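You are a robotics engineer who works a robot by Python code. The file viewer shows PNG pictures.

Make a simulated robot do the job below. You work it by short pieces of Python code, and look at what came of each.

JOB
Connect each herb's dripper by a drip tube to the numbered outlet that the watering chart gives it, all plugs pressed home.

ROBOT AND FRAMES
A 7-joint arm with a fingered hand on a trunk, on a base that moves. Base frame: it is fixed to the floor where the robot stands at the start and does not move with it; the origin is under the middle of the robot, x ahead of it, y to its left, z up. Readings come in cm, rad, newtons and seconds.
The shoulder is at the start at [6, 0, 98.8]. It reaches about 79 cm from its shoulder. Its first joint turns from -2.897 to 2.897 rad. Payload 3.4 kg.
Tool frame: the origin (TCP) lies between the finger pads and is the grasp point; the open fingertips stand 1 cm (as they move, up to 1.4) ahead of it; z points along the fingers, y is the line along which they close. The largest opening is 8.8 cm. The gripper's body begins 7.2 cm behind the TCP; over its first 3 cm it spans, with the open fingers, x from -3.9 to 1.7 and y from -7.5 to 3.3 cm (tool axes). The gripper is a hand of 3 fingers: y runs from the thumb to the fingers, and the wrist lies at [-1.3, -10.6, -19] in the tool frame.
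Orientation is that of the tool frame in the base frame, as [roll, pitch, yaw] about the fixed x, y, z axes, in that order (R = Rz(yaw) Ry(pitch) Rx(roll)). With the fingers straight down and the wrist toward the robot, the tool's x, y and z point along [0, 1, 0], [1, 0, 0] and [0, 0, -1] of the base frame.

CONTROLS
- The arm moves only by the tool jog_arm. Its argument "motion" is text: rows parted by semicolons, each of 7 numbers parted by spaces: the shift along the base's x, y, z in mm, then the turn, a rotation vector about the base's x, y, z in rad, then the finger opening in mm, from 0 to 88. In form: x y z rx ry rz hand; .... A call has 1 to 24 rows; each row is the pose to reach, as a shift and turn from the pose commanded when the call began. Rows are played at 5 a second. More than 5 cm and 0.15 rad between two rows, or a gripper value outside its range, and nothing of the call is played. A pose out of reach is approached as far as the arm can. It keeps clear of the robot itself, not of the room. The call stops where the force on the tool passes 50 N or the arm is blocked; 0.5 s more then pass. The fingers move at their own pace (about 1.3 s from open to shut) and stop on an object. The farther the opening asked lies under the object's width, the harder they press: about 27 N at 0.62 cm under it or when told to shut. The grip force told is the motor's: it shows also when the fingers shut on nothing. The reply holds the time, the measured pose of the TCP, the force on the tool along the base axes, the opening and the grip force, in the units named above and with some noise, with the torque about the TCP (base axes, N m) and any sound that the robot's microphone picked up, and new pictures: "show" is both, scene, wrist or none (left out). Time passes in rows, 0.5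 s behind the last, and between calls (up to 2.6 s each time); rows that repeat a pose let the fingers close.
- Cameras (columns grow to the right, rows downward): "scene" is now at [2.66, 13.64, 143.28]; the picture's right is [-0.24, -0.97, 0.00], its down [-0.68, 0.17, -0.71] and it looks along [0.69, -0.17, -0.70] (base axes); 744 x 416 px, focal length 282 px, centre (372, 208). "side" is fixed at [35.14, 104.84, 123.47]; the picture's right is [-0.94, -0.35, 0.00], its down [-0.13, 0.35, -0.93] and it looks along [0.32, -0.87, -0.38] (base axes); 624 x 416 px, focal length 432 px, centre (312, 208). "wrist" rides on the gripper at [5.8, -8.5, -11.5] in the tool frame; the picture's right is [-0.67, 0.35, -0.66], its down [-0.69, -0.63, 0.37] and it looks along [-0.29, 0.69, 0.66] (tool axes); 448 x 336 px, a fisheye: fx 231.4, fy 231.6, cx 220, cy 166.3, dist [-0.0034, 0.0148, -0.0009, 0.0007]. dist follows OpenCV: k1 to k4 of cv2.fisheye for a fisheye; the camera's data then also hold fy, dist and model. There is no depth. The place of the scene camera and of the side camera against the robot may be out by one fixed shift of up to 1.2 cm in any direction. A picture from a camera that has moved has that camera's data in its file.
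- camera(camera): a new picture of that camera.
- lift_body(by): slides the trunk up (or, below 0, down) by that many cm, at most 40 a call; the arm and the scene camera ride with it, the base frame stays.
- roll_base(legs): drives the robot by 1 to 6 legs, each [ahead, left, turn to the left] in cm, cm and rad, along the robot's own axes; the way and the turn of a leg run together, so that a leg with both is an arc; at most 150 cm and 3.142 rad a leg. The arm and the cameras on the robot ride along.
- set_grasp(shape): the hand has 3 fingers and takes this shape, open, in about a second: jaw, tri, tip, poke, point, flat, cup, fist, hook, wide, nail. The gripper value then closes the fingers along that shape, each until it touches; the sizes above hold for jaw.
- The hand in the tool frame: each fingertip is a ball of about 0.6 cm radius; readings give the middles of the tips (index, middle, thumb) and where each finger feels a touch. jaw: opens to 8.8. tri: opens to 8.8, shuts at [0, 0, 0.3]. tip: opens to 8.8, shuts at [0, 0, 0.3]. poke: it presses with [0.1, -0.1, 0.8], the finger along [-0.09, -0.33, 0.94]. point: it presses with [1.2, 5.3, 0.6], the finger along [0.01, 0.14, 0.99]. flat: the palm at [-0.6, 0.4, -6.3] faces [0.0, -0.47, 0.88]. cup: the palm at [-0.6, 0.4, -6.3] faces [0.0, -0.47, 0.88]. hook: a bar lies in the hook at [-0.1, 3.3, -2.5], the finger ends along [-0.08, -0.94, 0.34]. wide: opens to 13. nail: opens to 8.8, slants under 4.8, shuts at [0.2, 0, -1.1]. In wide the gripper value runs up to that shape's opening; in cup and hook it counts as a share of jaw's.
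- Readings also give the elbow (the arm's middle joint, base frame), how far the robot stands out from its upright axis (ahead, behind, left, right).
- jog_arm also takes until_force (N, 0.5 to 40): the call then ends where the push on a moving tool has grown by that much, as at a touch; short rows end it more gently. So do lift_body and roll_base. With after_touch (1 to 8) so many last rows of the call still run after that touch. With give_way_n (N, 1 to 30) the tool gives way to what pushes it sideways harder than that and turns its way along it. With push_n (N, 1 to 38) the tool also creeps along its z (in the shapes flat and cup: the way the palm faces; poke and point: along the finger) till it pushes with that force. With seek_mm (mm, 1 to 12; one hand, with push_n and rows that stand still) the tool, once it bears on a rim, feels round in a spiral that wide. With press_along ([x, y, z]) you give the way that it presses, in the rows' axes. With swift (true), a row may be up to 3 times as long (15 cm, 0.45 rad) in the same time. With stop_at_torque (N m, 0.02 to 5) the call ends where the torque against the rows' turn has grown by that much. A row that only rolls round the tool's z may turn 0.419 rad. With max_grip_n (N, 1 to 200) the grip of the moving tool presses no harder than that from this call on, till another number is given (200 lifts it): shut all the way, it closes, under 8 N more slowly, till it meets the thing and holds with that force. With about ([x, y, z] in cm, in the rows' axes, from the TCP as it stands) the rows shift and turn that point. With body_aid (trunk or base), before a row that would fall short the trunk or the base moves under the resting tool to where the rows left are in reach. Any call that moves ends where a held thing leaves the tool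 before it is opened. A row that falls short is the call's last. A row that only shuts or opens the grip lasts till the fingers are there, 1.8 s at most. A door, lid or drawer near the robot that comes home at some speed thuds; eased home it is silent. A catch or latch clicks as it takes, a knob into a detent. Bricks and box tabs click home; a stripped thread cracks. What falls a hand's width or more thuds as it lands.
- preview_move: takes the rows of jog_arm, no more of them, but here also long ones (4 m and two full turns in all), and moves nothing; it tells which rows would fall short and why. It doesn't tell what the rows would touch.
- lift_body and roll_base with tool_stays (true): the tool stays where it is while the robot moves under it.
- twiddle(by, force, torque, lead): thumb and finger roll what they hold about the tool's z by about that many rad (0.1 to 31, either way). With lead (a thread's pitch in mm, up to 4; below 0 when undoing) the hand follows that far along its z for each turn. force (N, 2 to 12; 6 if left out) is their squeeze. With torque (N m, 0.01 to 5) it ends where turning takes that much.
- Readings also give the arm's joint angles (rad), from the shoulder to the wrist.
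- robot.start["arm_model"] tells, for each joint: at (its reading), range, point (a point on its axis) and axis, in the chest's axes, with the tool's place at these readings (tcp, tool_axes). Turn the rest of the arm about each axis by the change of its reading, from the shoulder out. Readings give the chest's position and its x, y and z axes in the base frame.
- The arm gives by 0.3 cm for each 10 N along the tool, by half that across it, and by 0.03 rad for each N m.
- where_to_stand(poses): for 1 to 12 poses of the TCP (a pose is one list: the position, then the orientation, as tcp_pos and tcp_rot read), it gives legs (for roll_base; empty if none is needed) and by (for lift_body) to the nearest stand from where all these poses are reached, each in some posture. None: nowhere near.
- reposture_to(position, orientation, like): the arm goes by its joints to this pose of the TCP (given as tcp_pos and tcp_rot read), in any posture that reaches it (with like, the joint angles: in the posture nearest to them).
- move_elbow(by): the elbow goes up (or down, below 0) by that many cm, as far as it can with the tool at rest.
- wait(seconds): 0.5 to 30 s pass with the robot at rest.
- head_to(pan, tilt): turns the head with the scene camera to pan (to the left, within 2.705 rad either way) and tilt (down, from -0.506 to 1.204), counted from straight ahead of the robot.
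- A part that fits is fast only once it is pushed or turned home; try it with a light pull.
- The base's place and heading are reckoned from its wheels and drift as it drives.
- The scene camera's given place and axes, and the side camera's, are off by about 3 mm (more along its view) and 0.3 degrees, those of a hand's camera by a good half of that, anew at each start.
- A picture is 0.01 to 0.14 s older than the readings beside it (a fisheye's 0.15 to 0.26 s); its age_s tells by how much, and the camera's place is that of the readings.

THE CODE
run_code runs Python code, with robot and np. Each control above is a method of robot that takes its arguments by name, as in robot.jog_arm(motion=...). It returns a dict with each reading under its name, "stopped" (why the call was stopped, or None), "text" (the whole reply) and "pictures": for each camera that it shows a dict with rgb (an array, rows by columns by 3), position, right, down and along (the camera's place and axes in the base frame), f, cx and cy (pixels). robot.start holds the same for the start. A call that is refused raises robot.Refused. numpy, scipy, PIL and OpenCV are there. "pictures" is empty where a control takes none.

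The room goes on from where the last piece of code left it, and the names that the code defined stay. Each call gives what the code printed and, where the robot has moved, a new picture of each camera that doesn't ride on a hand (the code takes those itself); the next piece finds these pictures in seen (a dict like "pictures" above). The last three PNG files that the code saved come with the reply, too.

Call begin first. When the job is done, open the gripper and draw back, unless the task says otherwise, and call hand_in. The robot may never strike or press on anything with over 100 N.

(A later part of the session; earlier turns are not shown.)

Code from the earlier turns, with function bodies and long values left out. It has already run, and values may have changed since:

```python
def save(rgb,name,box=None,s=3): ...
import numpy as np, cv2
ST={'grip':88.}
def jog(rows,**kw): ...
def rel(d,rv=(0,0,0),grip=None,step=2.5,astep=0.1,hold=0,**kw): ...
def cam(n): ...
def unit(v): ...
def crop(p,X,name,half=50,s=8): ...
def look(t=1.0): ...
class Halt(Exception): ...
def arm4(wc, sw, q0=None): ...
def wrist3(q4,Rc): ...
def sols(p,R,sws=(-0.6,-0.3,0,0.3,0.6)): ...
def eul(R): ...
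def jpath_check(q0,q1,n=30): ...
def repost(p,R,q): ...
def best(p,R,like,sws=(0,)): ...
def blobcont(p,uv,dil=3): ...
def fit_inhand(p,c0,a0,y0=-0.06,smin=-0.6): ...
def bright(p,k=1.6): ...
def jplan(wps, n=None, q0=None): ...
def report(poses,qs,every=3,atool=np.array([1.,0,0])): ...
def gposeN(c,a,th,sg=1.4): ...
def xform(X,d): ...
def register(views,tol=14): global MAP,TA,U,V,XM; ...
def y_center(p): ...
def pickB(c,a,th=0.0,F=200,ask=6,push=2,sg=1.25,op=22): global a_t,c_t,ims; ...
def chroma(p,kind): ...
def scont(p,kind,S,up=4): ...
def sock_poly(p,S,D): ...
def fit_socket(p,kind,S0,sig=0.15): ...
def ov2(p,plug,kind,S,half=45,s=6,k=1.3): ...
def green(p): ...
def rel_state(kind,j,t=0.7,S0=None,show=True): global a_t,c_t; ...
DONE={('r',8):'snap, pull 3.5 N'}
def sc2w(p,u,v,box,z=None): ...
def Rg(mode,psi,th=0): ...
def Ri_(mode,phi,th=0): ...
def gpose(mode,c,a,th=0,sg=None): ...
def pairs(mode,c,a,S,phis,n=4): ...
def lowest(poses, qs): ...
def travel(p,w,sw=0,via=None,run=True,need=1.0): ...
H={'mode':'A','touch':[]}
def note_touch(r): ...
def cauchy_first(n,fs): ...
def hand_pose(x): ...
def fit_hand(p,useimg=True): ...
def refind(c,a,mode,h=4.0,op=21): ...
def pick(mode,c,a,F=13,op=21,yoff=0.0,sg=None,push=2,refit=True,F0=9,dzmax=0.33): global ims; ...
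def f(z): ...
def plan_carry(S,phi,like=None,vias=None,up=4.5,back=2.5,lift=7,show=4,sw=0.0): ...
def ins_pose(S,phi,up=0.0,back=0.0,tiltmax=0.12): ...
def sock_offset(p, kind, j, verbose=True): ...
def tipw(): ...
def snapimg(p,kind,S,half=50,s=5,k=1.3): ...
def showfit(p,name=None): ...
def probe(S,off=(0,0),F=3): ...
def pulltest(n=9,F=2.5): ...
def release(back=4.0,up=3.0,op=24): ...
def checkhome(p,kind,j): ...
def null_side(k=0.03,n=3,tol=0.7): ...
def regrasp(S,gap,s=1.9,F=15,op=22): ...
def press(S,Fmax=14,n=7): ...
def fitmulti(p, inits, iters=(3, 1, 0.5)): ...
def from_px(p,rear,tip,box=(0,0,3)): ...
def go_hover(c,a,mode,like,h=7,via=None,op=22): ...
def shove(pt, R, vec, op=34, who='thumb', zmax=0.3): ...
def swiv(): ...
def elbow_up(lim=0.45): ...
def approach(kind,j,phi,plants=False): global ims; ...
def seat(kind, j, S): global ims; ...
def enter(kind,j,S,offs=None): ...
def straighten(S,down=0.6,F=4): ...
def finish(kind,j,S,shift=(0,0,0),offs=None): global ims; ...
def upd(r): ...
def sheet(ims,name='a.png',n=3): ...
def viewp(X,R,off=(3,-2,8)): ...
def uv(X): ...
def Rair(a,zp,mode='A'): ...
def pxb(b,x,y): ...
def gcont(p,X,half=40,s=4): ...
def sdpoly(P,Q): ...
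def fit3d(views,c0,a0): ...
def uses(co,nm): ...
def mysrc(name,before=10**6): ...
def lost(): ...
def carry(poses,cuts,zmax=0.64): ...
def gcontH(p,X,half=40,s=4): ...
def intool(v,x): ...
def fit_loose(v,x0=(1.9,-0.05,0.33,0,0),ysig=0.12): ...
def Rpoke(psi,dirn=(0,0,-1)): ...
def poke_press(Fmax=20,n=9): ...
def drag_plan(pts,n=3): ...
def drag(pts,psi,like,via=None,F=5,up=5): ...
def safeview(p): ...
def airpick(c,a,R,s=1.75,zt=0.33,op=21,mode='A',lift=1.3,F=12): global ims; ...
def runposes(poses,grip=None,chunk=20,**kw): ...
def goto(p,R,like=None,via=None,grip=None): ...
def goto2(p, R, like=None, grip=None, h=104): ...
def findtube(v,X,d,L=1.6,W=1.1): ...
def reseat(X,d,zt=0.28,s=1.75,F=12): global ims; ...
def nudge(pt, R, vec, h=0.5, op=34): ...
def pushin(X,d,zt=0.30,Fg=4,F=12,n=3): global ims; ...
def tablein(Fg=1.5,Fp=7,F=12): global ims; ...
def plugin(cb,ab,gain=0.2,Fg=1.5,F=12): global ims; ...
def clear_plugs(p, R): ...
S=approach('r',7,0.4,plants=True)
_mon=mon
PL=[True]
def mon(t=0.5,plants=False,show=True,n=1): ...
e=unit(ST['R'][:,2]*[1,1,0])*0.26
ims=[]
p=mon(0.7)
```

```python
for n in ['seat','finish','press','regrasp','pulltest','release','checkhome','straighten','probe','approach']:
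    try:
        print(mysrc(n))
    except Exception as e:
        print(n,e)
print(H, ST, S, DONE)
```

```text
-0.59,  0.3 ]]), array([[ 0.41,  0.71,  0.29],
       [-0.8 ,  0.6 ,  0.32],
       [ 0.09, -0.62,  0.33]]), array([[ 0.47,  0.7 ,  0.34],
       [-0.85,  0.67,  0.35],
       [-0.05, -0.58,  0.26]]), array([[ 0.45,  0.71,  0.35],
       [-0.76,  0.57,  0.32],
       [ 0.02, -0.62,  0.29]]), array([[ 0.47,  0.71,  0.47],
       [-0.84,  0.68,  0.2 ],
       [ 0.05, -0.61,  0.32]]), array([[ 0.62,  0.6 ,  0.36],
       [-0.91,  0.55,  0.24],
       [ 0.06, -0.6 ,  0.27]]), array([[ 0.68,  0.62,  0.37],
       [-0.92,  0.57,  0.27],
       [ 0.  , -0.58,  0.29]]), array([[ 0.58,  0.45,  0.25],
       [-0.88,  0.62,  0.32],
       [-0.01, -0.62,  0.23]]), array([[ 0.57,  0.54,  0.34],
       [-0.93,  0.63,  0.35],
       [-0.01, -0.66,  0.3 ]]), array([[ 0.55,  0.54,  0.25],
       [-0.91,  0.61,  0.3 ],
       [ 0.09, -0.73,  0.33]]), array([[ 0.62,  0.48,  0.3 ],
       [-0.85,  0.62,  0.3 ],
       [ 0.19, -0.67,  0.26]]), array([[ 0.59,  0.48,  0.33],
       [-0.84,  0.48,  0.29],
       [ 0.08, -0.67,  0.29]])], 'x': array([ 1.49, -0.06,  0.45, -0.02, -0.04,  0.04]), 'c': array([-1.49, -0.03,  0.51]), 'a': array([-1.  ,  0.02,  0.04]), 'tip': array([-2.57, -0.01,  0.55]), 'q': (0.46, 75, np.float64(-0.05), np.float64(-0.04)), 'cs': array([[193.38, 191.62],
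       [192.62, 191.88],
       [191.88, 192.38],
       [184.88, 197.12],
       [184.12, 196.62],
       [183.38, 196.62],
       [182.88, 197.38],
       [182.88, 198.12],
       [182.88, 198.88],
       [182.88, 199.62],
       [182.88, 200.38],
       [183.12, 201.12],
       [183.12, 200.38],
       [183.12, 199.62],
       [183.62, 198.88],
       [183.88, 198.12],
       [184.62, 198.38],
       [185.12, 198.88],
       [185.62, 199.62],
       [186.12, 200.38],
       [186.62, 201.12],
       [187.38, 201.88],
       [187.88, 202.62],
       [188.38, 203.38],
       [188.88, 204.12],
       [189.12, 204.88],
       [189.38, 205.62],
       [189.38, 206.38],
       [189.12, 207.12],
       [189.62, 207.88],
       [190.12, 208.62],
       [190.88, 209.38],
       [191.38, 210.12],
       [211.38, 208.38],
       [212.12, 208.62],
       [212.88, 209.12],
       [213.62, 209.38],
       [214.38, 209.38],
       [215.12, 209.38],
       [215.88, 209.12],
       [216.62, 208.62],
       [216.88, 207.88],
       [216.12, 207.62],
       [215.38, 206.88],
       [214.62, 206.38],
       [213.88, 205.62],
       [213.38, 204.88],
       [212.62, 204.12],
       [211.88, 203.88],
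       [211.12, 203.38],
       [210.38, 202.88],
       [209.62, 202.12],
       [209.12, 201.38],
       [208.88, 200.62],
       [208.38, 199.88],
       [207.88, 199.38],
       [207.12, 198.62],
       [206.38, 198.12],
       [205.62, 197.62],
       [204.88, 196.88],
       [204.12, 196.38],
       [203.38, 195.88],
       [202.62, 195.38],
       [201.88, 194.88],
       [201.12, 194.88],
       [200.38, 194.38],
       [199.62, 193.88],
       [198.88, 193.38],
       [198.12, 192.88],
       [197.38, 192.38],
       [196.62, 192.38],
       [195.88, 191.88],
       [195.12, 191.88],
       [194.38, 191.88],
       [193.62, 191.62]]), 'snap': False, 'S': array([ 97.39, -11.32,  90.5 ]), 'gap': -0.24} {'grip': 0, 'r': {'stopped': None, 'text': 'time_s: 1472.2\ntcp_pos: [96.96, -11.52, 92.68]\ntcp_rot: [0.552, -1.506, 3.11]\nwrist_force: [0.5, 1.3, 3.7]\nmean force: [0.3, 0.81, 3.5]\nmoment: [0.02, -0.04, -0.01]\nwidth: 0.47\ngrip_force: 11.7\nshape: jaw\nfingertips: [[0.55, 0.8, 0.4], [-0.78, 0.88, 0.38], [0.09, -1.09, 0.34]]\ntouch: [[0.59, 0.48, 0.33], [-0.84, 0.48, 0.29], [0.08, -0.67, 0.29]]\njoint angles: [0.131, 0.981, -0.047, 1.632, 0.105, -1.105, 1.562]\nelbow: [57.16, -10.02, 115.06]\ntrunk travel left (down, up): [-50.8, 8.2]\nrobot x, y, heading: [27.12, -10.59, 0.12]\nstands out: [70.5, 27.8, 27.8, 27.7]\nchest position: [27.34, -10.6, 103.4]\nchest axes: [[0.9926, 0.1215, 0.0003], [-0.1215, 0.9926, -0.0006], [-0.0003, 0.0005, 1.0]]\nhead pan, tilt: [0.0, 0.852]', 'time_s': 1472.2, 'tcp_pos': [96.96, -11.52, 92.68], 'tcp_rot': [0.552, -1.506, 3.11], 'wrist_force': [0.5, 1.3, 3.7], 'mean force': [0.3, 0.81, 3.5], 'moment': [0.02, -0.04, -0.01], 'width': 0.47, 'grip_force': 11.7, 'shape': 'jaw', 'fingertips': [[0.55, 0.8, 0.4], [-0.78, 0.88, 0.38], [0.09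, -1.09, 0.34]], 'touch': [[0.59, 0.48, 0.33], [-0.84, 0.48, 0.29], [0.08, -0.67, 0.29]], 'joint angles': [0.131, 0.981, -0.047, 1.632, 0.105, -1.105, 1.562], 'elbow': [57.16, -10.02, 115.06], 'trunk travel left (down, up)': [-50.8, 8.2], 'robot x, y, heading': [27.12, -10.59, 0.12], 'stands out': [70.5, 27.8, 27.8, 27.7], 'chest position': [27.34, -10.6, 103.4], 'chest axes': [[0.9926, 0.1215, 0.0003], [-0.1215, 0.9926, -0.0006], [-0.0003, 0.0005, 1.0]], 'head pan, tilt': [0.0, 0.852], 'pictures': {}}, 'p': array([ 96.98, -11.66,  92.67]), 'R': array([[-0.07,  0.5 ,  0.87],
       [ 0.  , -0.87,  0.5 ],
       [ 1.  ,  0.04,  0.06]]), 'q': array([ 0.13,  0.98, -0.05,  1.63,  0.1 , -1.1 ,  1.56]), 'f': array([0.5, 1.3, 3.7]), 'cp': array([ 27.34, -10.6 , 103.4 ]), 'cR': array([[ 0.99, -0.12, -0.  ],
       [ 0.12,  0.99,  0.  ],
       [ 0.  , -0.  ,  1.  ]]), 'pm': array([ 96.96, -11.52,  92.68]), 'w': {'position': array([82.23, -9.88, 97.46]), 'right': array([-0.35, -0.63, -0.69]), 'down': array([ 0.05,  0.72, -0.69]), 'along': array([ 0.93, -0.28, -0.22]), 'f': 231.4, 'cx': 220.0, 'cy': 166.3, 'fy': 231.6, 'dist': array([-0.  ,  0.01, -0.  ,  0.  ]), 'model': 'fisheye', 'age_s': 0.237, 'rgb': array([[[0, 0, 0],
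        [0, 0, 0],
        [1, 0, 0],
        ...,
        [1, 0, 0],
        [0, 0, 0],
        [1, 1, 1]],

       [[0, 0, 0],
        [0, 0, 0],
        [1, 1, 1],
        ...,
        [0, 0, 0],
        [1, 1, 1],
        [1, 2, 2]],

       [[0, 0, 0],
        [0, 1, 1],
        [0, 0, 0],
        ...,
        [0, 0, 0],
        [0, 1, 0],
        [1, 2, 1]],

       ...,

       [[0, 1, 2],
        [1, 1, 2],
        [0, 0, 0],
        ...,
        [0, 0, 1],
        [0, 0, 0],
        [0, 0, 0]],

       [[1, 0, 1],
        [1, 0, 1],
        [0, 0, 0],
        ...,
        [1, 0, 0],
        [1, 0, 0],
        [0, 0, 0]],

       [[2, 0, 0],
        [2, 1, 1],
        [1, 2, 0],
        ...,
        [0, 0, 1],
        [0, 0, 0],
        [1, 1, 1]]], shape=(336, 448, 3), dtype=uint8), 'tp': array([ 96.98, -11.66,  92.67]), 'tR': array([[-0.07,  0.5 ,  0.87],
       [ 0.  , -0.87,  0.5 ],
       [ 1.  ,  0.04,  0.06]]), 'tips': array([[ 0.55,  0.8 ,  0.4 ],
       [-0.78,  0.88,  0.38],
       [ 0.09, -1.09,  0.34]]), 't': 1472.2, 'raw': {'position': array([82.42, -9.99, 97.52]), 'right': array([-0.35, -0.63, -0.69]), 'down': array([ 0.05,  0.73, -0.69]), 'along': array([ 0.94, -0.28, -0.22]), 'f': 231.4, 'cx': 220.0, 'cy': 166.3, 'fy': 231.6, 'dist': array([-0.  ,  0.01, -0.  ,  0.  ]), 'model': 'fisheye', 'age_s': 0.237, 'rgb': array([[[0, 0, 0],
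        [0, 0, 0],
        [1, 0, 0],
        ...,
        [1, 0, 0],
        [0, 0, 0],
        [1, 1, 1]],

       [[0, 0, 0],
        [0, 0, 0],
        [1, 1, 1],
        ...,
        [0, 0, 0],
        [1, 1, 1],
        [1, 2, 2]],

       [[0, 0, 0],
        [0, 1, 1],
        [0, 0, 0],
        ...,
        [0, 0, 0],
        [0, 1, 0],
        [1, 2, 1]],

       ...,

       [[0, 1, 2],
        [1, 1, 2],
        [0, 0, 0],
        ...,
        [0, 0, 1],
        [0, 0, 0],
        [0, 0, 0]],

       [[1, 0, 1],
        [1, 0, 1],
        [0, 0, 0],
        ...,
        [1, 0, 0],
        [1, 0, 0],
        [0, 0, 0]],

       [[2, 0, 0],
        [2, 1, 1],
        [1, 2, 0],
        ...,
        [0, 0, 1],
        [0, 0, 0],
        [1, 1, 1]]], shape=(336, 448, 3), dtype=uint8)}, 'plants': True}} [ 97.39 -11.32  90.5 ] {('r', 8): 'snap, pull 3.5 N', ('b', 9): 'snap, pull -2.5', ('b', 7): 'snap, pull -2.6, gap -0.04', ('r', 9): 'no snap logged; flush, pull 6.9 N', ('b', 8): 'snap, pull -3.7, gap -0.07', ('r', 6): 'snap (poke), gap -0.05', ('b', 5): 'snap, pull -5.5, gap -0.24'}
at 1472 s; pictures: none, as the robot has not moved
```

```python
for n in ['seat','finish','press','regrasp','pulltest','release','checkhome','straighten']:
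    try:
        print(mysrc(n))
    except Exception as e:
        print(n,e)
```

```text
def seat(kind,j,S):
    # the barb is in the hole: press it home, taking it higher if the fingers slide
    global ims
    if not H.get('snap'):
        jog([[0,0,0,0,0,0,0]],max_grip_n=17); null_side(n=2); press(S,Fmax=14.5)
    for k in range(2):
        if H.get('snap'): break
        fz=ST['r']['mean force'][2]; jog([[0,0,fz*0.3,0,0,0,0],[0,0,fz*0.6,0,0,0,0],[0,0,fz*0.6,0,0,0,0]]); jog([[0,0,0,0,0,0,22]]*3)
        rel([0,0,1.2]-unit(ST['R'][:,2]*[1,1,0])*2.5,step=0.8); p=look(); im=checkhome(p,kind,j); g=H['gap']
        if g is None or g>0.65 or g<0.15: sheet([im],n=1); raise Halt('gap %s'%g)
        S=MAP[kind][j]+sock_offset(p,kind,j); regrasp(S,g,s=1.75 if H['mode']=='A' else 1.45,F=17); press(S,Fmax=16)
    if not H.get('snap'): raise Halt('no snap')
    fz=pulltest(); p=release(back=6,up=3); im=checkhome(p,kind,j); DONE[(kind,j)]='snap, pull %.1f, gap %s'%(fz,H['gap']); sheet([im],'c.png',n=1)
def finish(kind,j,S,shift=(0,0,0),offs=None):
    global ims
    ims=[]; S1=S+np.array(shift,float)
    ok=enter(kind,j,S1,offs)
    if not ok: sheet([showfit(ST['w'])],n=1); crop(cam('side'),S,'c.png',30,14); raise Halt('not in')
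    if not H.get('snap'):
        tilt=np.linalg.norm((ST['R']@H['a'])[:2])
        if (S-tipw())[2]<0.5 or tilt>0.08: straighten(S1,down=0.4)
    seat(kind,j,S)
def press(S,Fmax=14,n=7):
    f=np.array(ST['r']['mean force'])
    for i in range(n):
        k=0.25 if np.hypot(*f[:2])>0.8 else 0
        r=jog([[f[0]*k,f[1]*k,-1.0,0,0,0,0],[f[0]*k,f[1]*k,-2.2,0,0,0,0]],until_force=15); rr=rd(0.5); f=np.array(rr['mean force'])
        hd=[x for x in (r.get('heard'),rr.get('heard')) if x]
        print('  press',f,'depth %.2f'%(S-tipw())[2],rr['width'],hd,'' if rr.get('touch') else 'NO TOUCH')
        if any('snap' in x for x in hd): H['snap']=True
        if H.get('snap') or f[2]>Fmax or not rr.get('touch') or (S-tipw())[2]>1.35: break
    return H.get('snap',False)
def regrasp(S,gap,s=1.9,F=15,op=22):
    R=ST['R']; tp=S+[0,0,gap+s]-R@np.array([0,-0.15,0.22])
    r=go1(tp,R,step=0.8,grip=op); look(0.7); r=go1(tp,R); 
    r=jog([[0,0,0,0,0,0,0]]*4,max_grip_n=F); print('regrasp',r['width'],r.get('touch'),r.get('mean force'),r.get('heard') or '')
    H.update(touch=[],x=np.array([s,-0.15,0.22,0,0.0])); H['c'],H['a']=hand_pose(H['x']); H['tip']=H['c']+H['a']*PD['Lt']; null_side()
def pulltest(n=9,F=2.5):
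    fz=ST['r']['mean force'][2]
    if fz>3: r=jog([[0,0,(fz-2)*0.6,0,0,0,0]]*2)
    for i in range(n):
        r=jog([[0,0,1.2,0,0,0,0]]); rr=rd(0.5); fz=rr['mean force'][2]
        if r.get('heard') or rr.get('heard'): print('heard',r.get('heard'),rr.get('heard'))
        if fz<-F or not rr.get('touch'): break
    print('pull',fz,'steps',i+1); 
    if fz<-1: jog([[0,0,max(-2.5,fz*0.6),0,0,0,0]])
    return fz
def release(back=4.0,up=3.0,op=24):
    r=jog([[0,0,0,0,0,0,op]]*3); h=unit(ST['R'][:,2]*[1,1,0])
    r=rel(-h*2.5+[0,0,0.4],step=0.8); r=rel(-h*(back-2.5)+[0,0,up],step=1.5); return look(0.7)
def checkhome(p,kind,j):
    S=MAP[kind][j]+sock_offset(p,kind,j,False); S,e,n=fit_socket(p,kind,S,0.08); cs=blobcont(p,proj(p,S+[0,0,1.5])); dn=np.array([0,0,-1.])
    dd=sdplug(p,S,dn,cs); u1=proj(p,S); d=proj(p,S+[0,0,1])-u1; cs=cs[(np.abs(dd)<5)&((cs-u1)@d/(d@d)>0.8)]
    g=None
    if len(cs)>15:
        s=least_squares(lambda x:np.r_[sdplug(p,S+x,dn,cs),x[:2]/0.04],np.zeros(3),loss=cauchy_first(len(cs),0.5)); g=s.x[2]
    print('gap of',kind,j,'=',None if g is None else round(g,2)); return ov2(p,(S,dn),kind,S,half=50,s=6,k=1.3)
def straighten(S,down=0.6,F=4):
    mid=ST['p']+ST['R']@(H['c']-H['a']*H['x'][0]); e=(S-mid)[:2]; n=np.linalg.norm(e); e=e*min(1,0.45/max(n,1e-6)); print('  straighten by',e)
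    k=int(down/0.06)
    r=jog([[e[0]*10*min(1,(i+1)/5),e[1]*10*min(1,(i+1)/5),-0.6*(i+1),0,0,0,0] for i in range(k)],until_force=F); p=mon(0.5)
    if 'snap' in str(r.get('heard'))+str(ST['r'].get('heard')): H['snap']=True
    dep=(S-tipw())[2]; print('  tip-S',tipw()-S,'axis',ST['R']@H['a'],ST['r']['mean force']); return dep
at 1472 s; pictures: none, as the robot has not moved
```

```python
for n in ['probe','approach','plan_carry','carry','pick2','plugin','pairs']:
    try:
        print(mysrc(n))
    except Exception as e:
        print(n,e)
```

```text
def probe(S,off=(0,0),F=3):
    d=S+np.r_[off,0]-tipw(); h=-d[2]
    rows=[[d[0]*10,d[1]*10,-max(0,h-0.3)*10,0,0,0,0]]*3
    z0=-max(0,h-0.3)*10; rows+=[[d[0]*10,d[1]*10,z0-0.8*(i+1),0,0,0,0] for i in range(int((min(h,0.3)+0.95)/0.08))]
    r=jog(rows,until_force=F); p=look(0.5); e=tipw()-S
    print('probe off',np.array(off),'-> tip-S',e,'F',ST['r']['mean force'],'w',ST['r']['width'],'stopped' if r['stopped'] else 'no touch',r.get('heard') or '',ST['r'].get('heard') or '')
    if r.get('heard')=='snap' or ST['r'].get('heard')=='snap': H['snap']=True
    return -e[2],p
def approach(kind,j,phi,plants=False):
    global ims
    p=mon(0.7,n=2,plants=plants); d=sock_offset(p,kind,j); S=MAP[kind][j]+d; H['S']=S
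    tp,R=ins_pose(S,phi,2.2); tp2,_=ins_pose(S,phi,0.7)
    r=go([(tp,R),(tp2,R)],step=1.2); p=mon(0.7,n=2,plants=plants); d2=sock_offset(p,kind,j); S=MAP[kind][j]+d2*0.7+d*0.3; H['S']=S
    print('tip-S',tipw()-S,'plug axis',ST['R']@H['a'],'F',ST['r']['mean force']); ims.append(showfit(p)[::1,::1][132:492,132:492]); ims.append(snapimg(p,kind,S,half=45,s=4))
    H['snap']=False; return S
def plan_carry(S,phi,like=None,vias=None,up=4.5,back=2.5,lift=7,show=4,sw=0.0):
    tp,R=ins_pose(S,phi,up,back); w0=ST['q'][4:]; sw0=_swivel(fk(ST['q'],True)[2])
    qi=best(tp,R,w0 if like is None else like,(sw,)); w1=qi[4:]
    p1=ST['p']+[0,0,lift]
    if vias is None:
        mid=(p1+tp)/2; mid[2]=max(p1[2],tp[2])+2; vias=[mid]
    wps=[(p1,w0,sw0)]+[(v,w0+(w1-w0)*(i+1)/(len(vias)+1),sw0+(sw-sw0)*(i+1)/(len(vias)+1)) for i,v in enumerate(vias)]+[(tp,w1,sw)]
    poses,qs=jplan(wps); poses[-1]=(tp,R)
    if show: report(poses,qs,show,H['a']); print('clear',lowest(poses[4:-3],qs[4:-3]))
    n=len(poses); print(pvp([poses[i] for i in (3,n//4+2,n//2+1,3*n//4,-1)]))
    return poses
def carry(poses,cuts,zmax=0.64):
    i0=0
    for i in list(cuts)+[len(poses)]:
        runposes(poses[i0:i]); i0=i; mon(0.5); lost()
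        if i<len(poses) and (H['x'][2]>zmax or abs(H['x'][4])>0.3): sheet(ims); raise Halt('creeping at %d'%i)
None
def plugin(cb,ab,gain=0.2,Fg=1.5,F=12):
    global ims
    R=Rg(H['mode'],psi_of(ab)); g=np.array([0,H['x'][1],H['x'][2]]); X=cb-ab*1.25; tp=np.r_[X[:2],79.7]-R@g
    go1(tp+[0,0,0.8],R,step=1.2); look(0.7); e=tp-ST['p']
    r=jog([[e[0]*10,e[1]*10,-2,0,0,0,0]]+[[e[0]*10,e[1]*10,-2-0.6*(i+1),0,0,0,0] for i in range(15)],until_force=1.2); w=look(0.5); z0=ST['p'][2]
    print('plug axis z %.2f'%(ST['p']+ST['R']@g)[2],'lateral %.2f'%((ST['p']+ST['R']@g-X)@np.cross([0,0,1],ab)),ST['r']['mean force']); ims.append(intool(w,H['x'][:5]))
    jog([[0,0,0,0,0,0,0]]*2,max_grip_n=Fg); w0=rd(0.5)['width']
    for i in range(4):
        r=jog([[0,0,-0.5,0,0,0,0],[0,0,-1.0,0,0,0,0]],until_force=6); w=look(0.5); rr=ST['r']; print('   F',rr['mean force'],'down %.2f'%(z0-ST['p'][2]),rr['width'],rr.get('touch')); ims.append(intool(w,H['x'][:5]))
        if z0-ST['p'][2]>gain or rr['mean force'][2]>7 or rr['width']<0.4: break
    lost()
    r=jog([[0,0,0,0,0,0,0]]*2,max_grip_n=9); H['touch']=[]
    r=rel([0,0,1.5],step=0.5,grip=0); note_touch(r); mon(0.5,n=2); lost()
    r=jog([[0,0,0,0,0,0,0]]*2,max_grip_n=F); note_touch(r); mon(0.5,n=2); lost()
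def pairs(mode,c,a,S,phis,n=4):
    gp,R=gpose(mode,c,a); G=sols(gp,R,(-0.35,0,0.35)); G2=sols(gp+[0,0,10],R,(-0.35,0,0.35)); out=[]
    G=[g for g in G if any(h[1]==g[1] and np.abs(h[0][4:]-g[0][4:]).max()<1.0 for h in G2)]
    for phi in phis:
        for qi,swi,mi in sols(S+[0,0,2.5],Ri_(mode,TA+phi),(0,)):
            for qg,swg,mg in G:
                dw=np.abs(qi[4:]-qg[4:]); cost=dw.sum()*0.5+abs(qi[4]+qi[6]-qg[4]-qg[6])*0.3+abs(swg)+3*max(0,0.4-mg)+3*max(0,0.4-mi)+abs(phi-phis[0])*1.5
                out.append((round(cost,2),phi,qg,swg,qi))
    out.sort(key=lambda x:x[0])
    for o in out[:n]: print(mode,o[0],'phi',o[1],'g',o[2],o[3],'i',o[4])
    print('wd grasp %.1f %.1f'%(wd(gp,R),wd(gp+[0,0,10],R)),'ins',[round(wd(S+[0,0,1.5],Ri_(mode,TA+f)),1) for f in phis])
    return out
at 1472 s; pictures: none, as the robot has not moved
```

```python
p=look(0.5)
crop(p,S+[0,0,1],'a.png',60,7)
crop(cam('side'),S,'b.png',30,14)
print(ST['r']['mean force'], tipw()-S)
```

```text
[0.5, 0.5, 3.65] [ 0.22 -0.06 -0.36]
at 1473 s; pictures: scene, side, a.png, b.png
```

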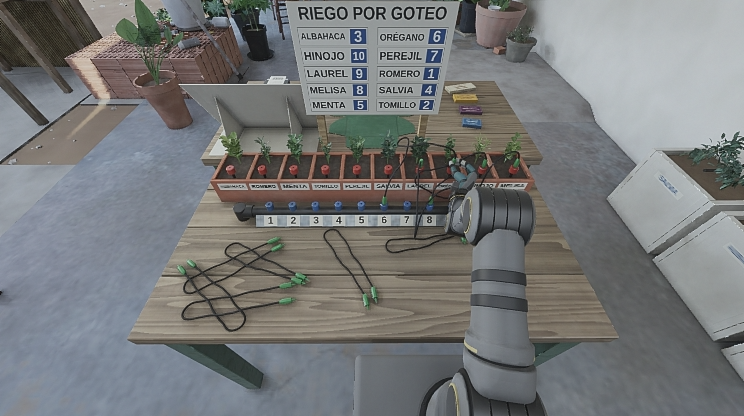

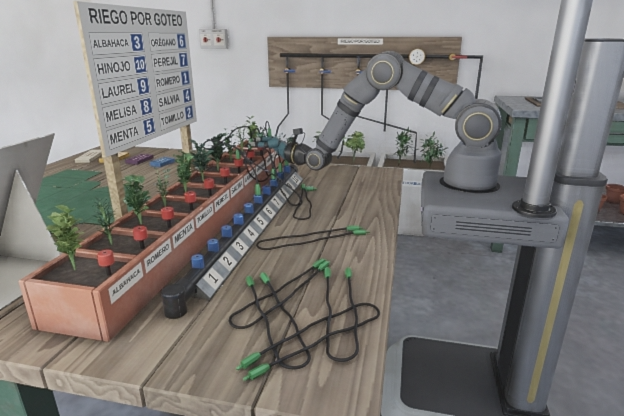

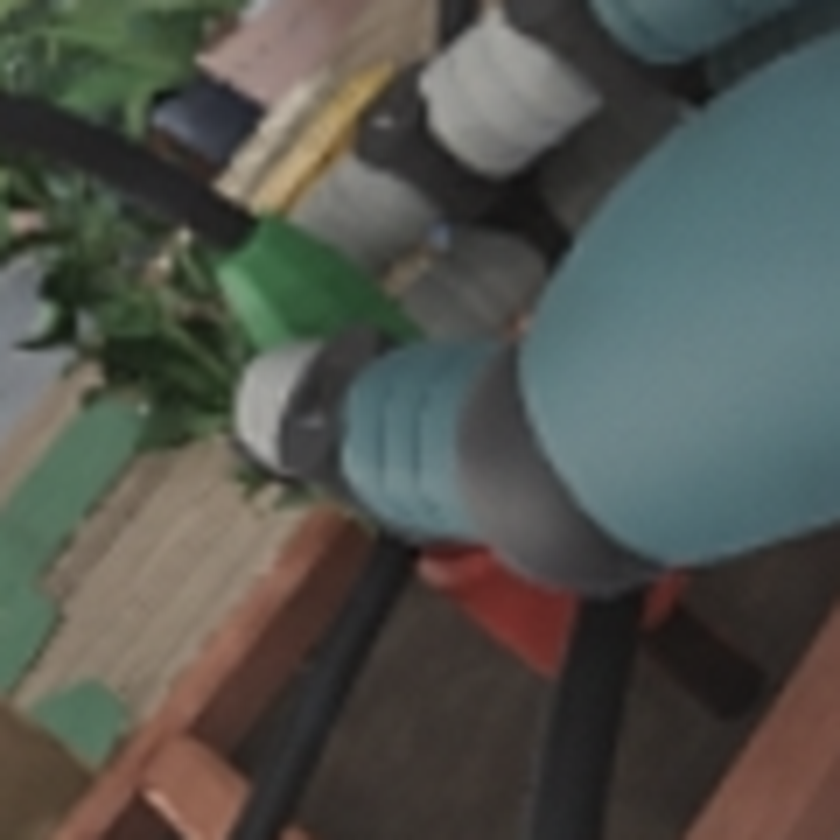

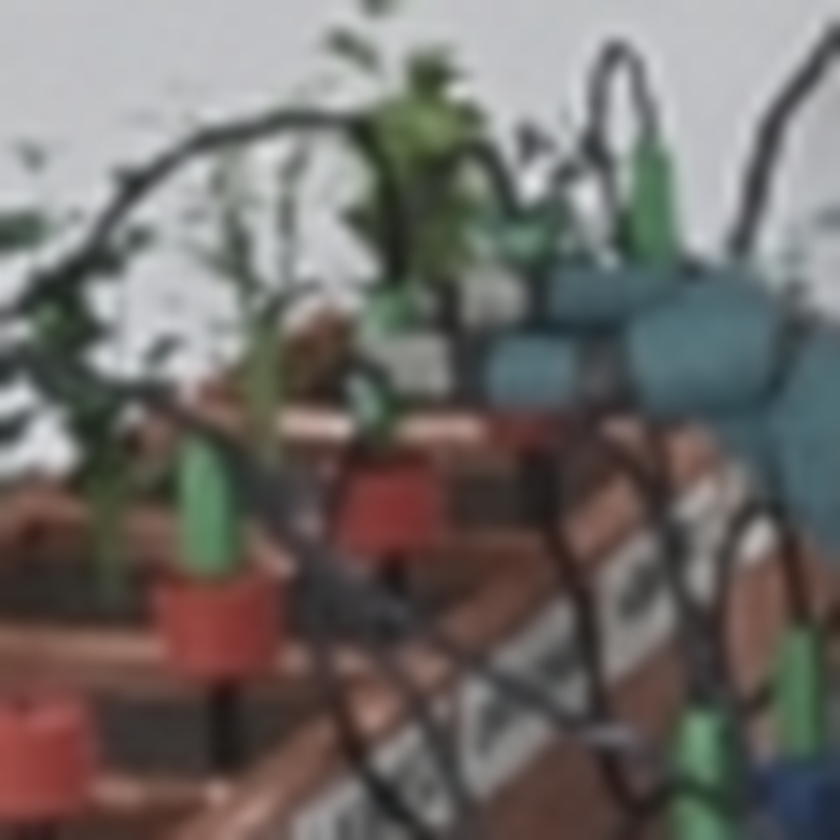

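```python
save(bright(p['rgb']) if False else p['rgb'],'a.png',None,2.2)
crop(cam('scene'),S,'b.png',45,10)
```

```text
at 1473 s; pictures: a.png, b.png
```

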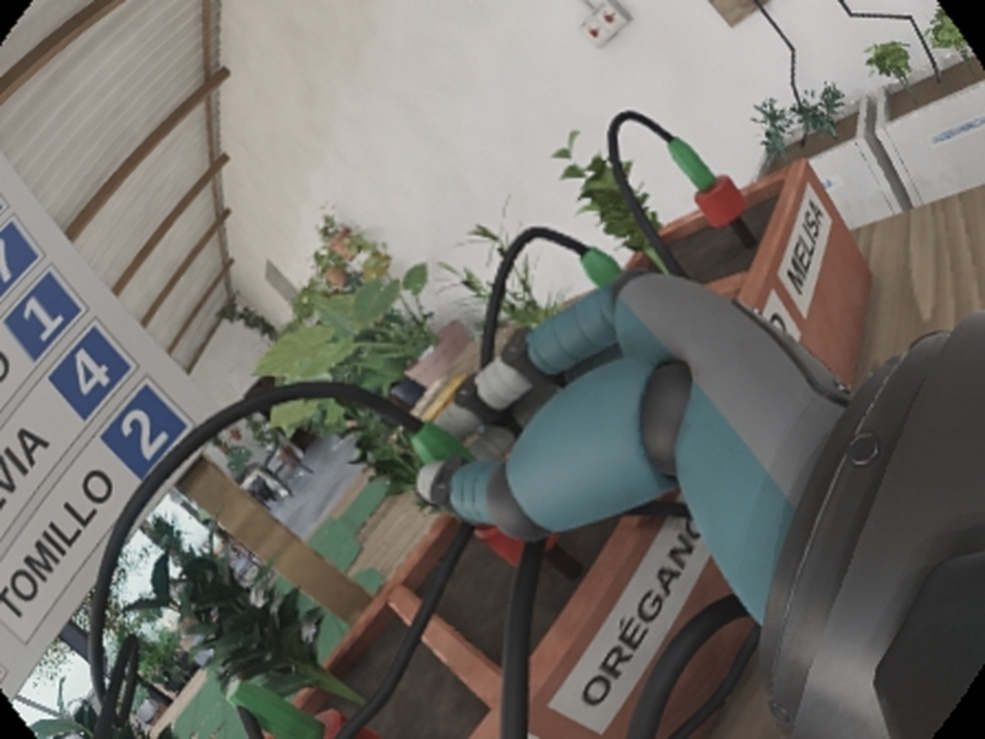

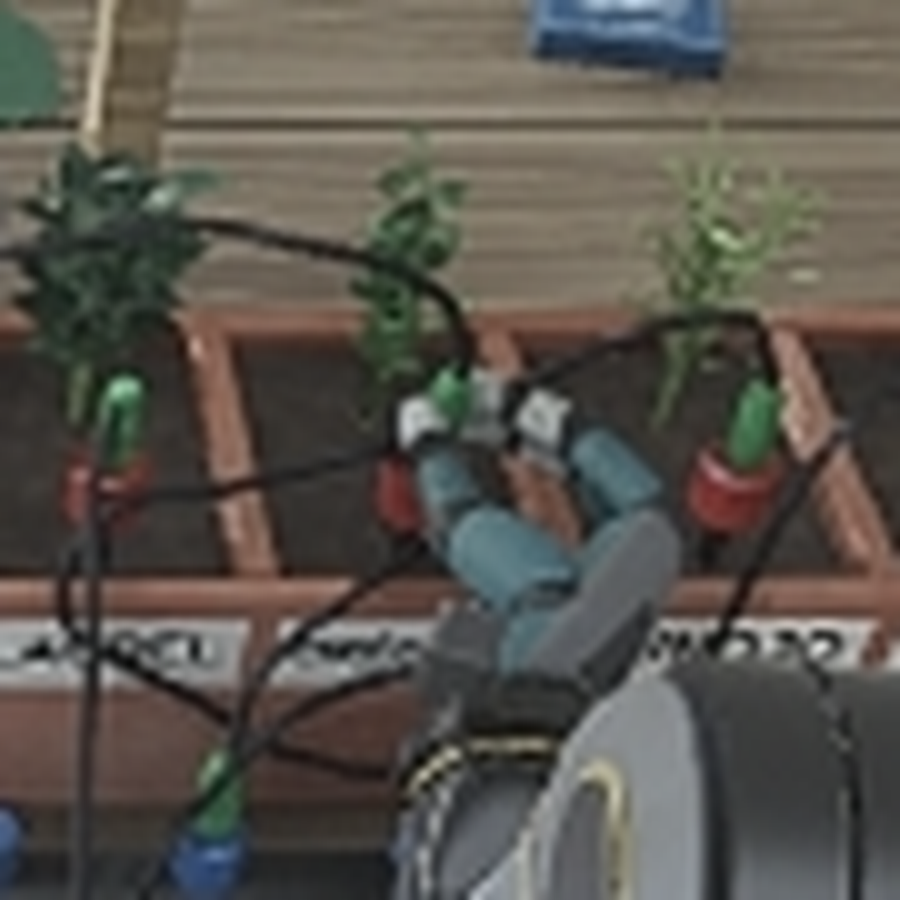

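```python
try:
    jog([[0,0,0,0,0,0,0]],max_grip_n=17); null_side(n=2); press(S,Fmax=14.5)
except Halt as e: print('HALT',e)
p=look(0.5)
crop(p,S+[0,0,1],'a.png',60,7)
crop(cam('side'),S,'b.png',30,14)
print(H.get('snap'))
```

```text
side force [ 0.51 -0.07  5.18]
  press [0.86 0.55 5.91] depth 0.51 0.44 [] 
  press [ 1.2  -0.07  8.61] depth 0.66 0.44 [] 
  press [ 0.87 -0.88 10.86] depth 0.71 0.44 [] 
  press [ 1.46 -0.92 12.3 ] depth 0.73 0.44 [] 
  press [ 1.32  0.02 13.83] depth 0.82 0.44 [] 
  press [ 0.97 -1.1  15.5 ] depth 0.95 0.43 [] 
False
at 1483 s; pictures: scene, side, a.png, b.png
```

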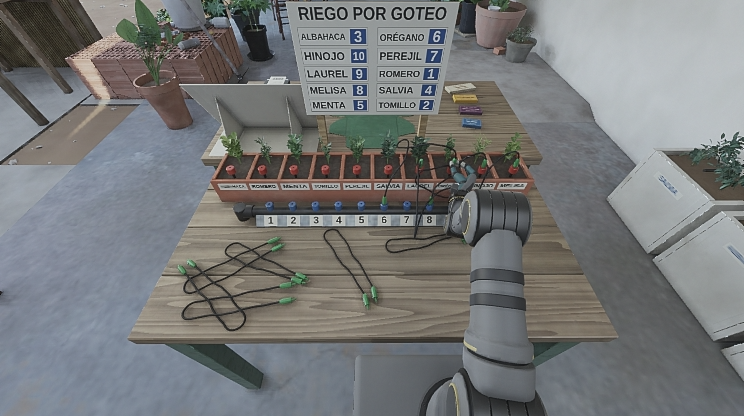

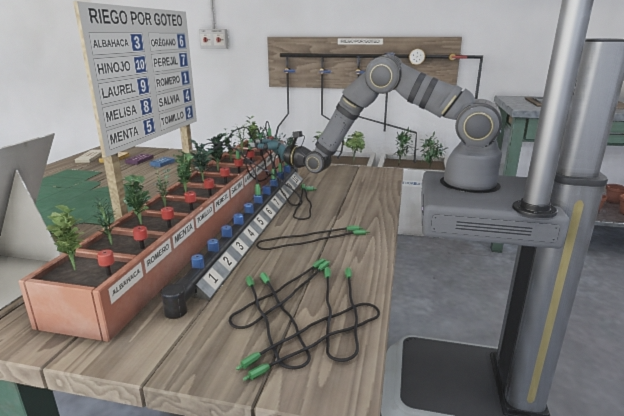

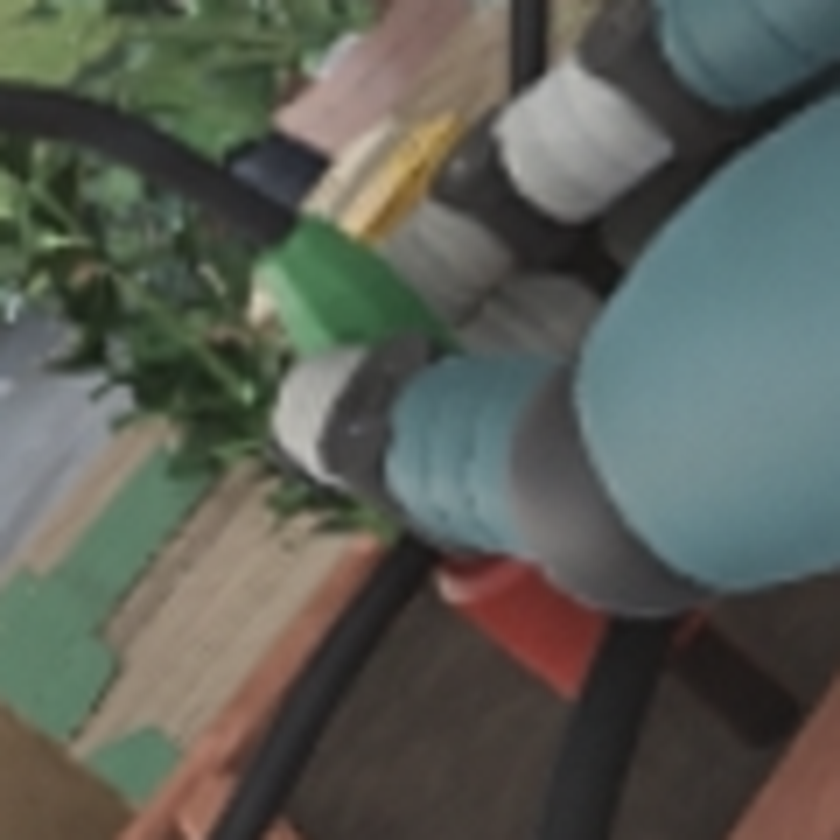

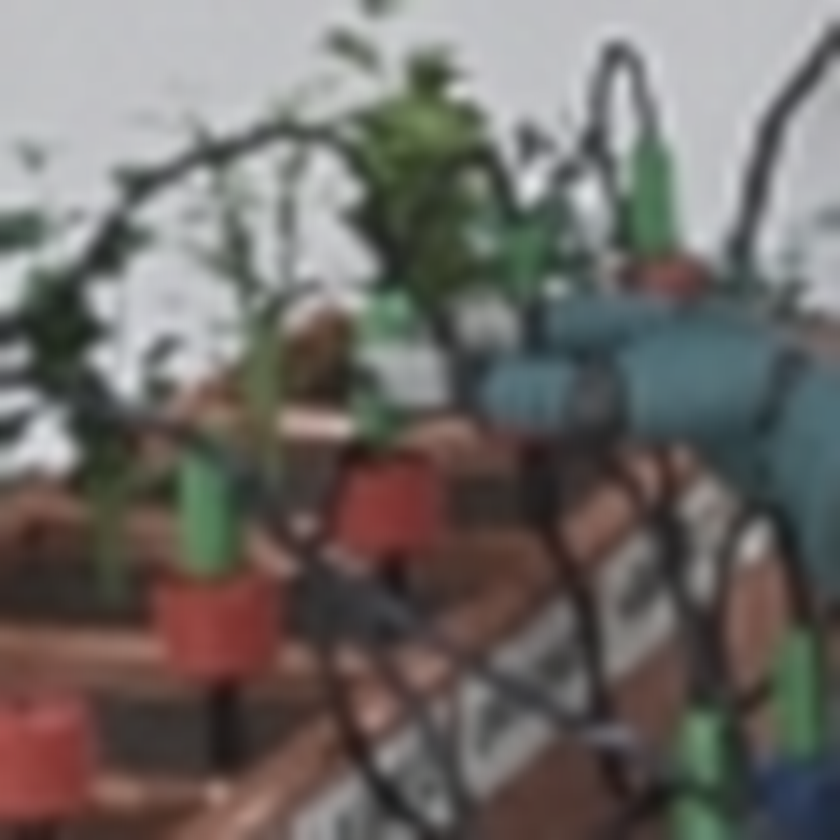

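```python
fz=ST['r']['mean force'][2]
jog([[0,0,(fz-3)*0.3,0,0,0,0],[0,0,(fz-3)*0.55,0,0,0,0],[0,0,(fz-3)*0.55,0,0,0,0]])
p=look(0.6); print(ST['r']['mean force'],tipw()-S)
def avgcam(name,n=5):
    ps=[cam(name) for i in range(n)]; q=dict(ps[0]); q['rgb']=np.mean([x['rgb'].astype(float) for x in ps],0).astype(np.uint8); return q
ps=avgcam('side'); crop(ps,S+[0,0,1],'b.png',16,26)
pc=avgcam('scene'); crop(pc,S+[0,0,1],'c.png',16,26)
crop(p,S+[0,0,1],'a.png',60,7)
print(mysrc('enter'))
```

```text
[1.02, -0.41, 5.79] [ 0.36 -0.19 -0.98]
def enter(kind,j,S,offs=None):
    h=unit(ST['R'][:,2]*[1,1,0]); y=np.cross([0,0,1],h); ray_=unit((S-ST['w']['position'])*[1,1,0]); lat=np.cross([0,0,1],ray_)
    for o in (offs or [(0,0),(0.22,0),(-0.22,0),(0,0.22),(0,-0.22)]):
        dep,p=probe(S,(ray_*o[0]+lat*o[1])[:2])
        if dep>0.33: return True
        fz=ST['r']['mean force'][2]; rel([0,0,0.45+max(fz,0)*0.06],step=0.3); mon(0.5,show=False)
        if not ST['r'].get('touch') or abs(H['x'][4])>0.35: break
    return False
at 1484 s; pictures: scene, side, b.png, c.png, a.png
```

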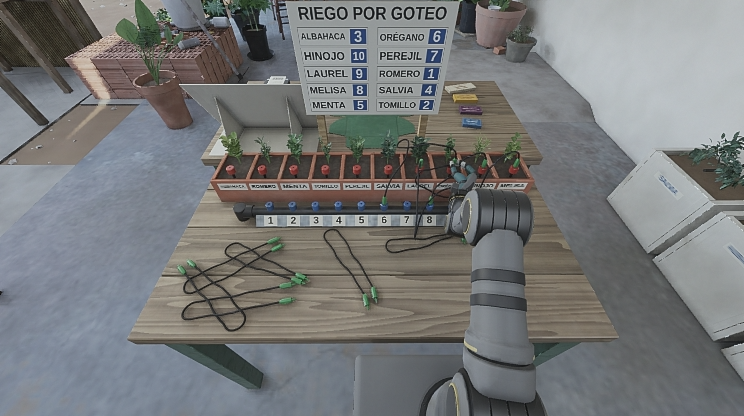

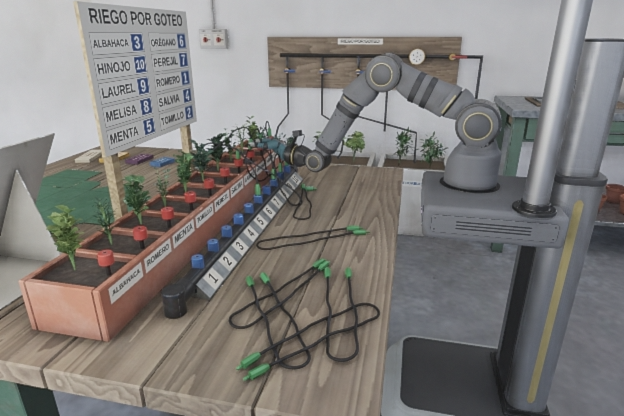

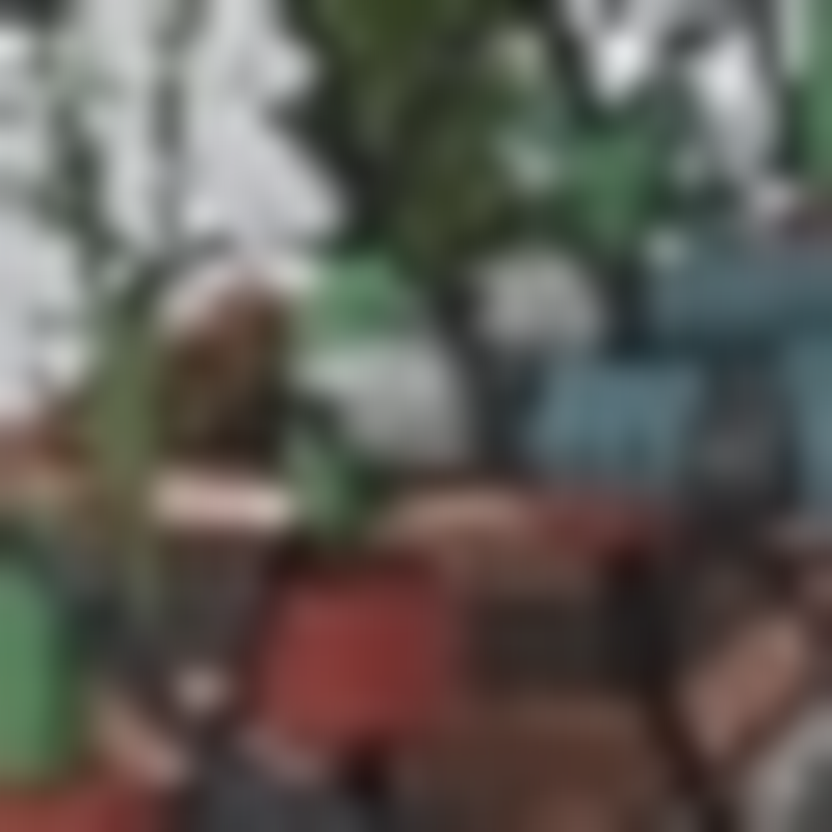

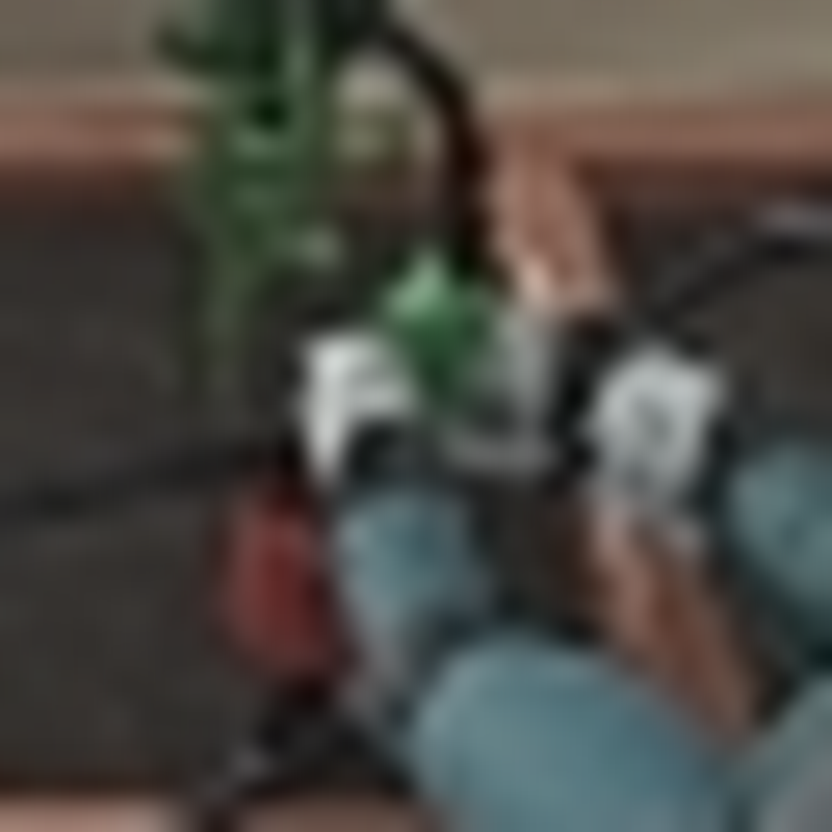

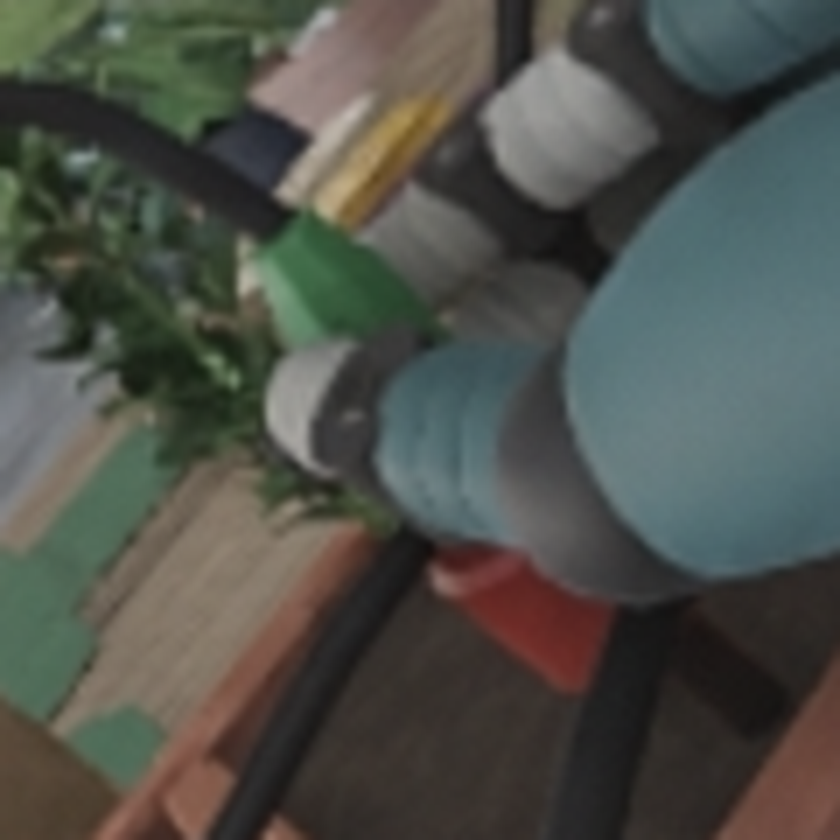

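```python
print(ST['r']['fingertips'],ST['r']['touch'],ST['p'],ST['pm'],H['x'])
print(mysrc('mon')); print(mysrc('null_side')); print(mysrc('ins_pose')); print(mysrc('look'));print(mysrc('rel'));print(mysrc('jog'))
ims=[]
p=mon(0.5,n=2,plants=True); sheet([showfit(p)],'a.png',n=1)
```

```text
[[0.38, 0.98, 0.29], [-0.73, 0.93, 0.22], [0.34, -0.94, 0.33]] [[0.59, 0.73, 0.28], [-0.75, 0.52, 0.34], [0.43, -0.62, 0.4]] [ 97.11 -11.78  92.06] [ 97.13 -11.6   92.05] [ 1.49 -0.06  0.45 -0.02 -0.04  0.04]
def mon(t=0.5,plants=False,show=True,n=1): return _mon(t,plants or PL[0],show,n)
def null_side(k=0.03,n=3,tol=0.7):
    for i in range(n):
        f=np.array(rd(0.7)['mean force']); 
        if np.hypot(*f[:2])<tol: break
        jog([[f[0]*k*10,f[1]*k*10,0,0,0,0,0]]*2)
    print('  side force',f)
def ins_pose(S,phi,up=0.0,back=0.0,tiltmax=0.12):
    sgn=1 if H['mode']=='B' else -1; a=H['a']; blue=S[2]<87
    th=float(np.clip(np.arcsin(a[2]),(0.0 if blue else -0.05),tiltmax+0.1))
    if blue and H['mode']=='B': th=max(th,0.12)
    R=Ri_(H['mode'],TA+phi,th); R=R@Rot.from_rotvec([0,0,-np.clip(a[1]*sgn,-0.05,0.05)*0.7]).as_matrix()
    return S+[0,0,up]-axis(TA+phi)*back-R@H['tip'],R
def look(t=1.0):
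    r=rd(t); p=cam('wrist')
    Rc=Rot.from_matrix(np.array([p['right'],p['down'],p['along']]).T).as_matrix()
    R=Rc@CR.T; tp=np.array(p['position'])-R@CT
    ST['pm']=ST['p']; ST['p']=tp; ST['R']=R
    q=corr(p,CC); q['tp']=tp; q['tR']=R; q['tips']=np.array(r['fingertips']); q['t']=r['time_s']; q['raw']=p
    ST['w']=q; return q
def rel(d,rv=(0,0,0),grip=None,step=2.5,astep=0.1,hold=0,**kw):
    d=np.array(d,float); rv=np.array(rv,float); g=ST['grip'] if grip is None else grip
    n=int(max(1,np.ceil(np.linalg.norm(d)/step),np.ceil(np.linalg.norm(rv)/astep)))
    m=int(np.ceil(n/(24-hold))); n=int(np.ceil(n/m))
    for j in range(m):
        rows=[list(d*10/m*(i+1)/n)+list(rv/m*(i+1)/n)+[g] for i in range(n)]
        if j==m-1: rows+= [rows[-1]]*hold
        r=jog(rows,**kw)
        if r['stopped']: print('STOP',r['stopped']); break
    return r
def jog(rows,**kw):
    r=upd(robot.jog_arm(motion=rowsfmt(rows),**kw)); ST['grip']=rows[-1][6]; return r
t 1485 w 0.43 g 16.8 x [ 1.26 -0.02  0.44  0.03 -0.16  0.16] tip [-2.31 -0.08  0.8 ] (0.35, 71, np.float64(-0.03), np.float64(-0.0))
at 1485 s; pictures: scene, side, a.png
```

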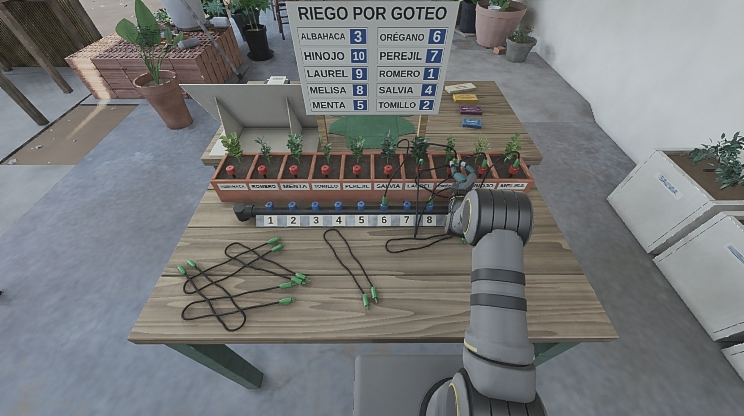

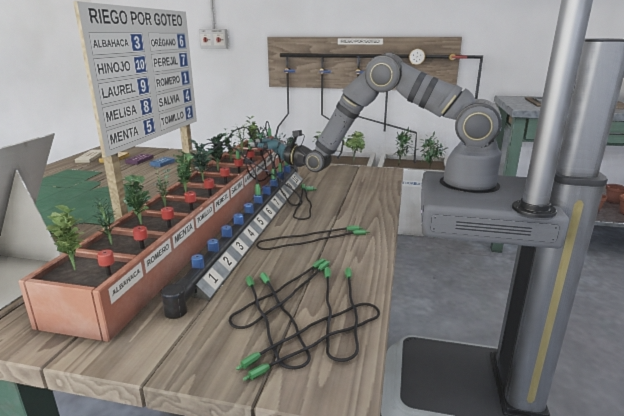

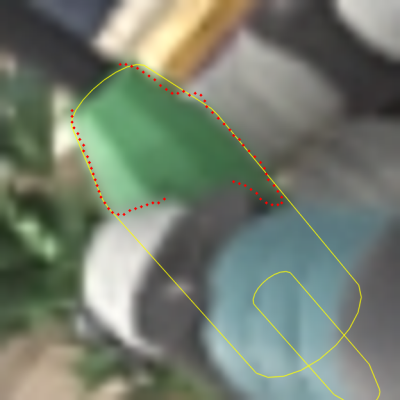

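```python
fz=ST['r']['mean force'][2]; jog([[0,0,fz*0.3,0,0,0,0],[0,0,fz*0.5,0,0,0,0],[0,0,fz*0.5,0,0,0,0]]); jog([[0,0,0,0,0,0,22]]*3)
rel([0,0,1.6]-unit(ST['R'][:,2]*[1,1,0])*2.8,step=0.8); p=look(); im=checkhome(p,'r',7); sheet([im],'a.png',n=1)
crop(cam('side'),S+[0,0,1],'b.png',20,20)
crop(cam('scene'),S+[0,0,1],'c.png',30,14)
```

```text
gap of r 7 = 0.05
at 1490 s; pictures: scene, side, a.png, b.png, c.png
```

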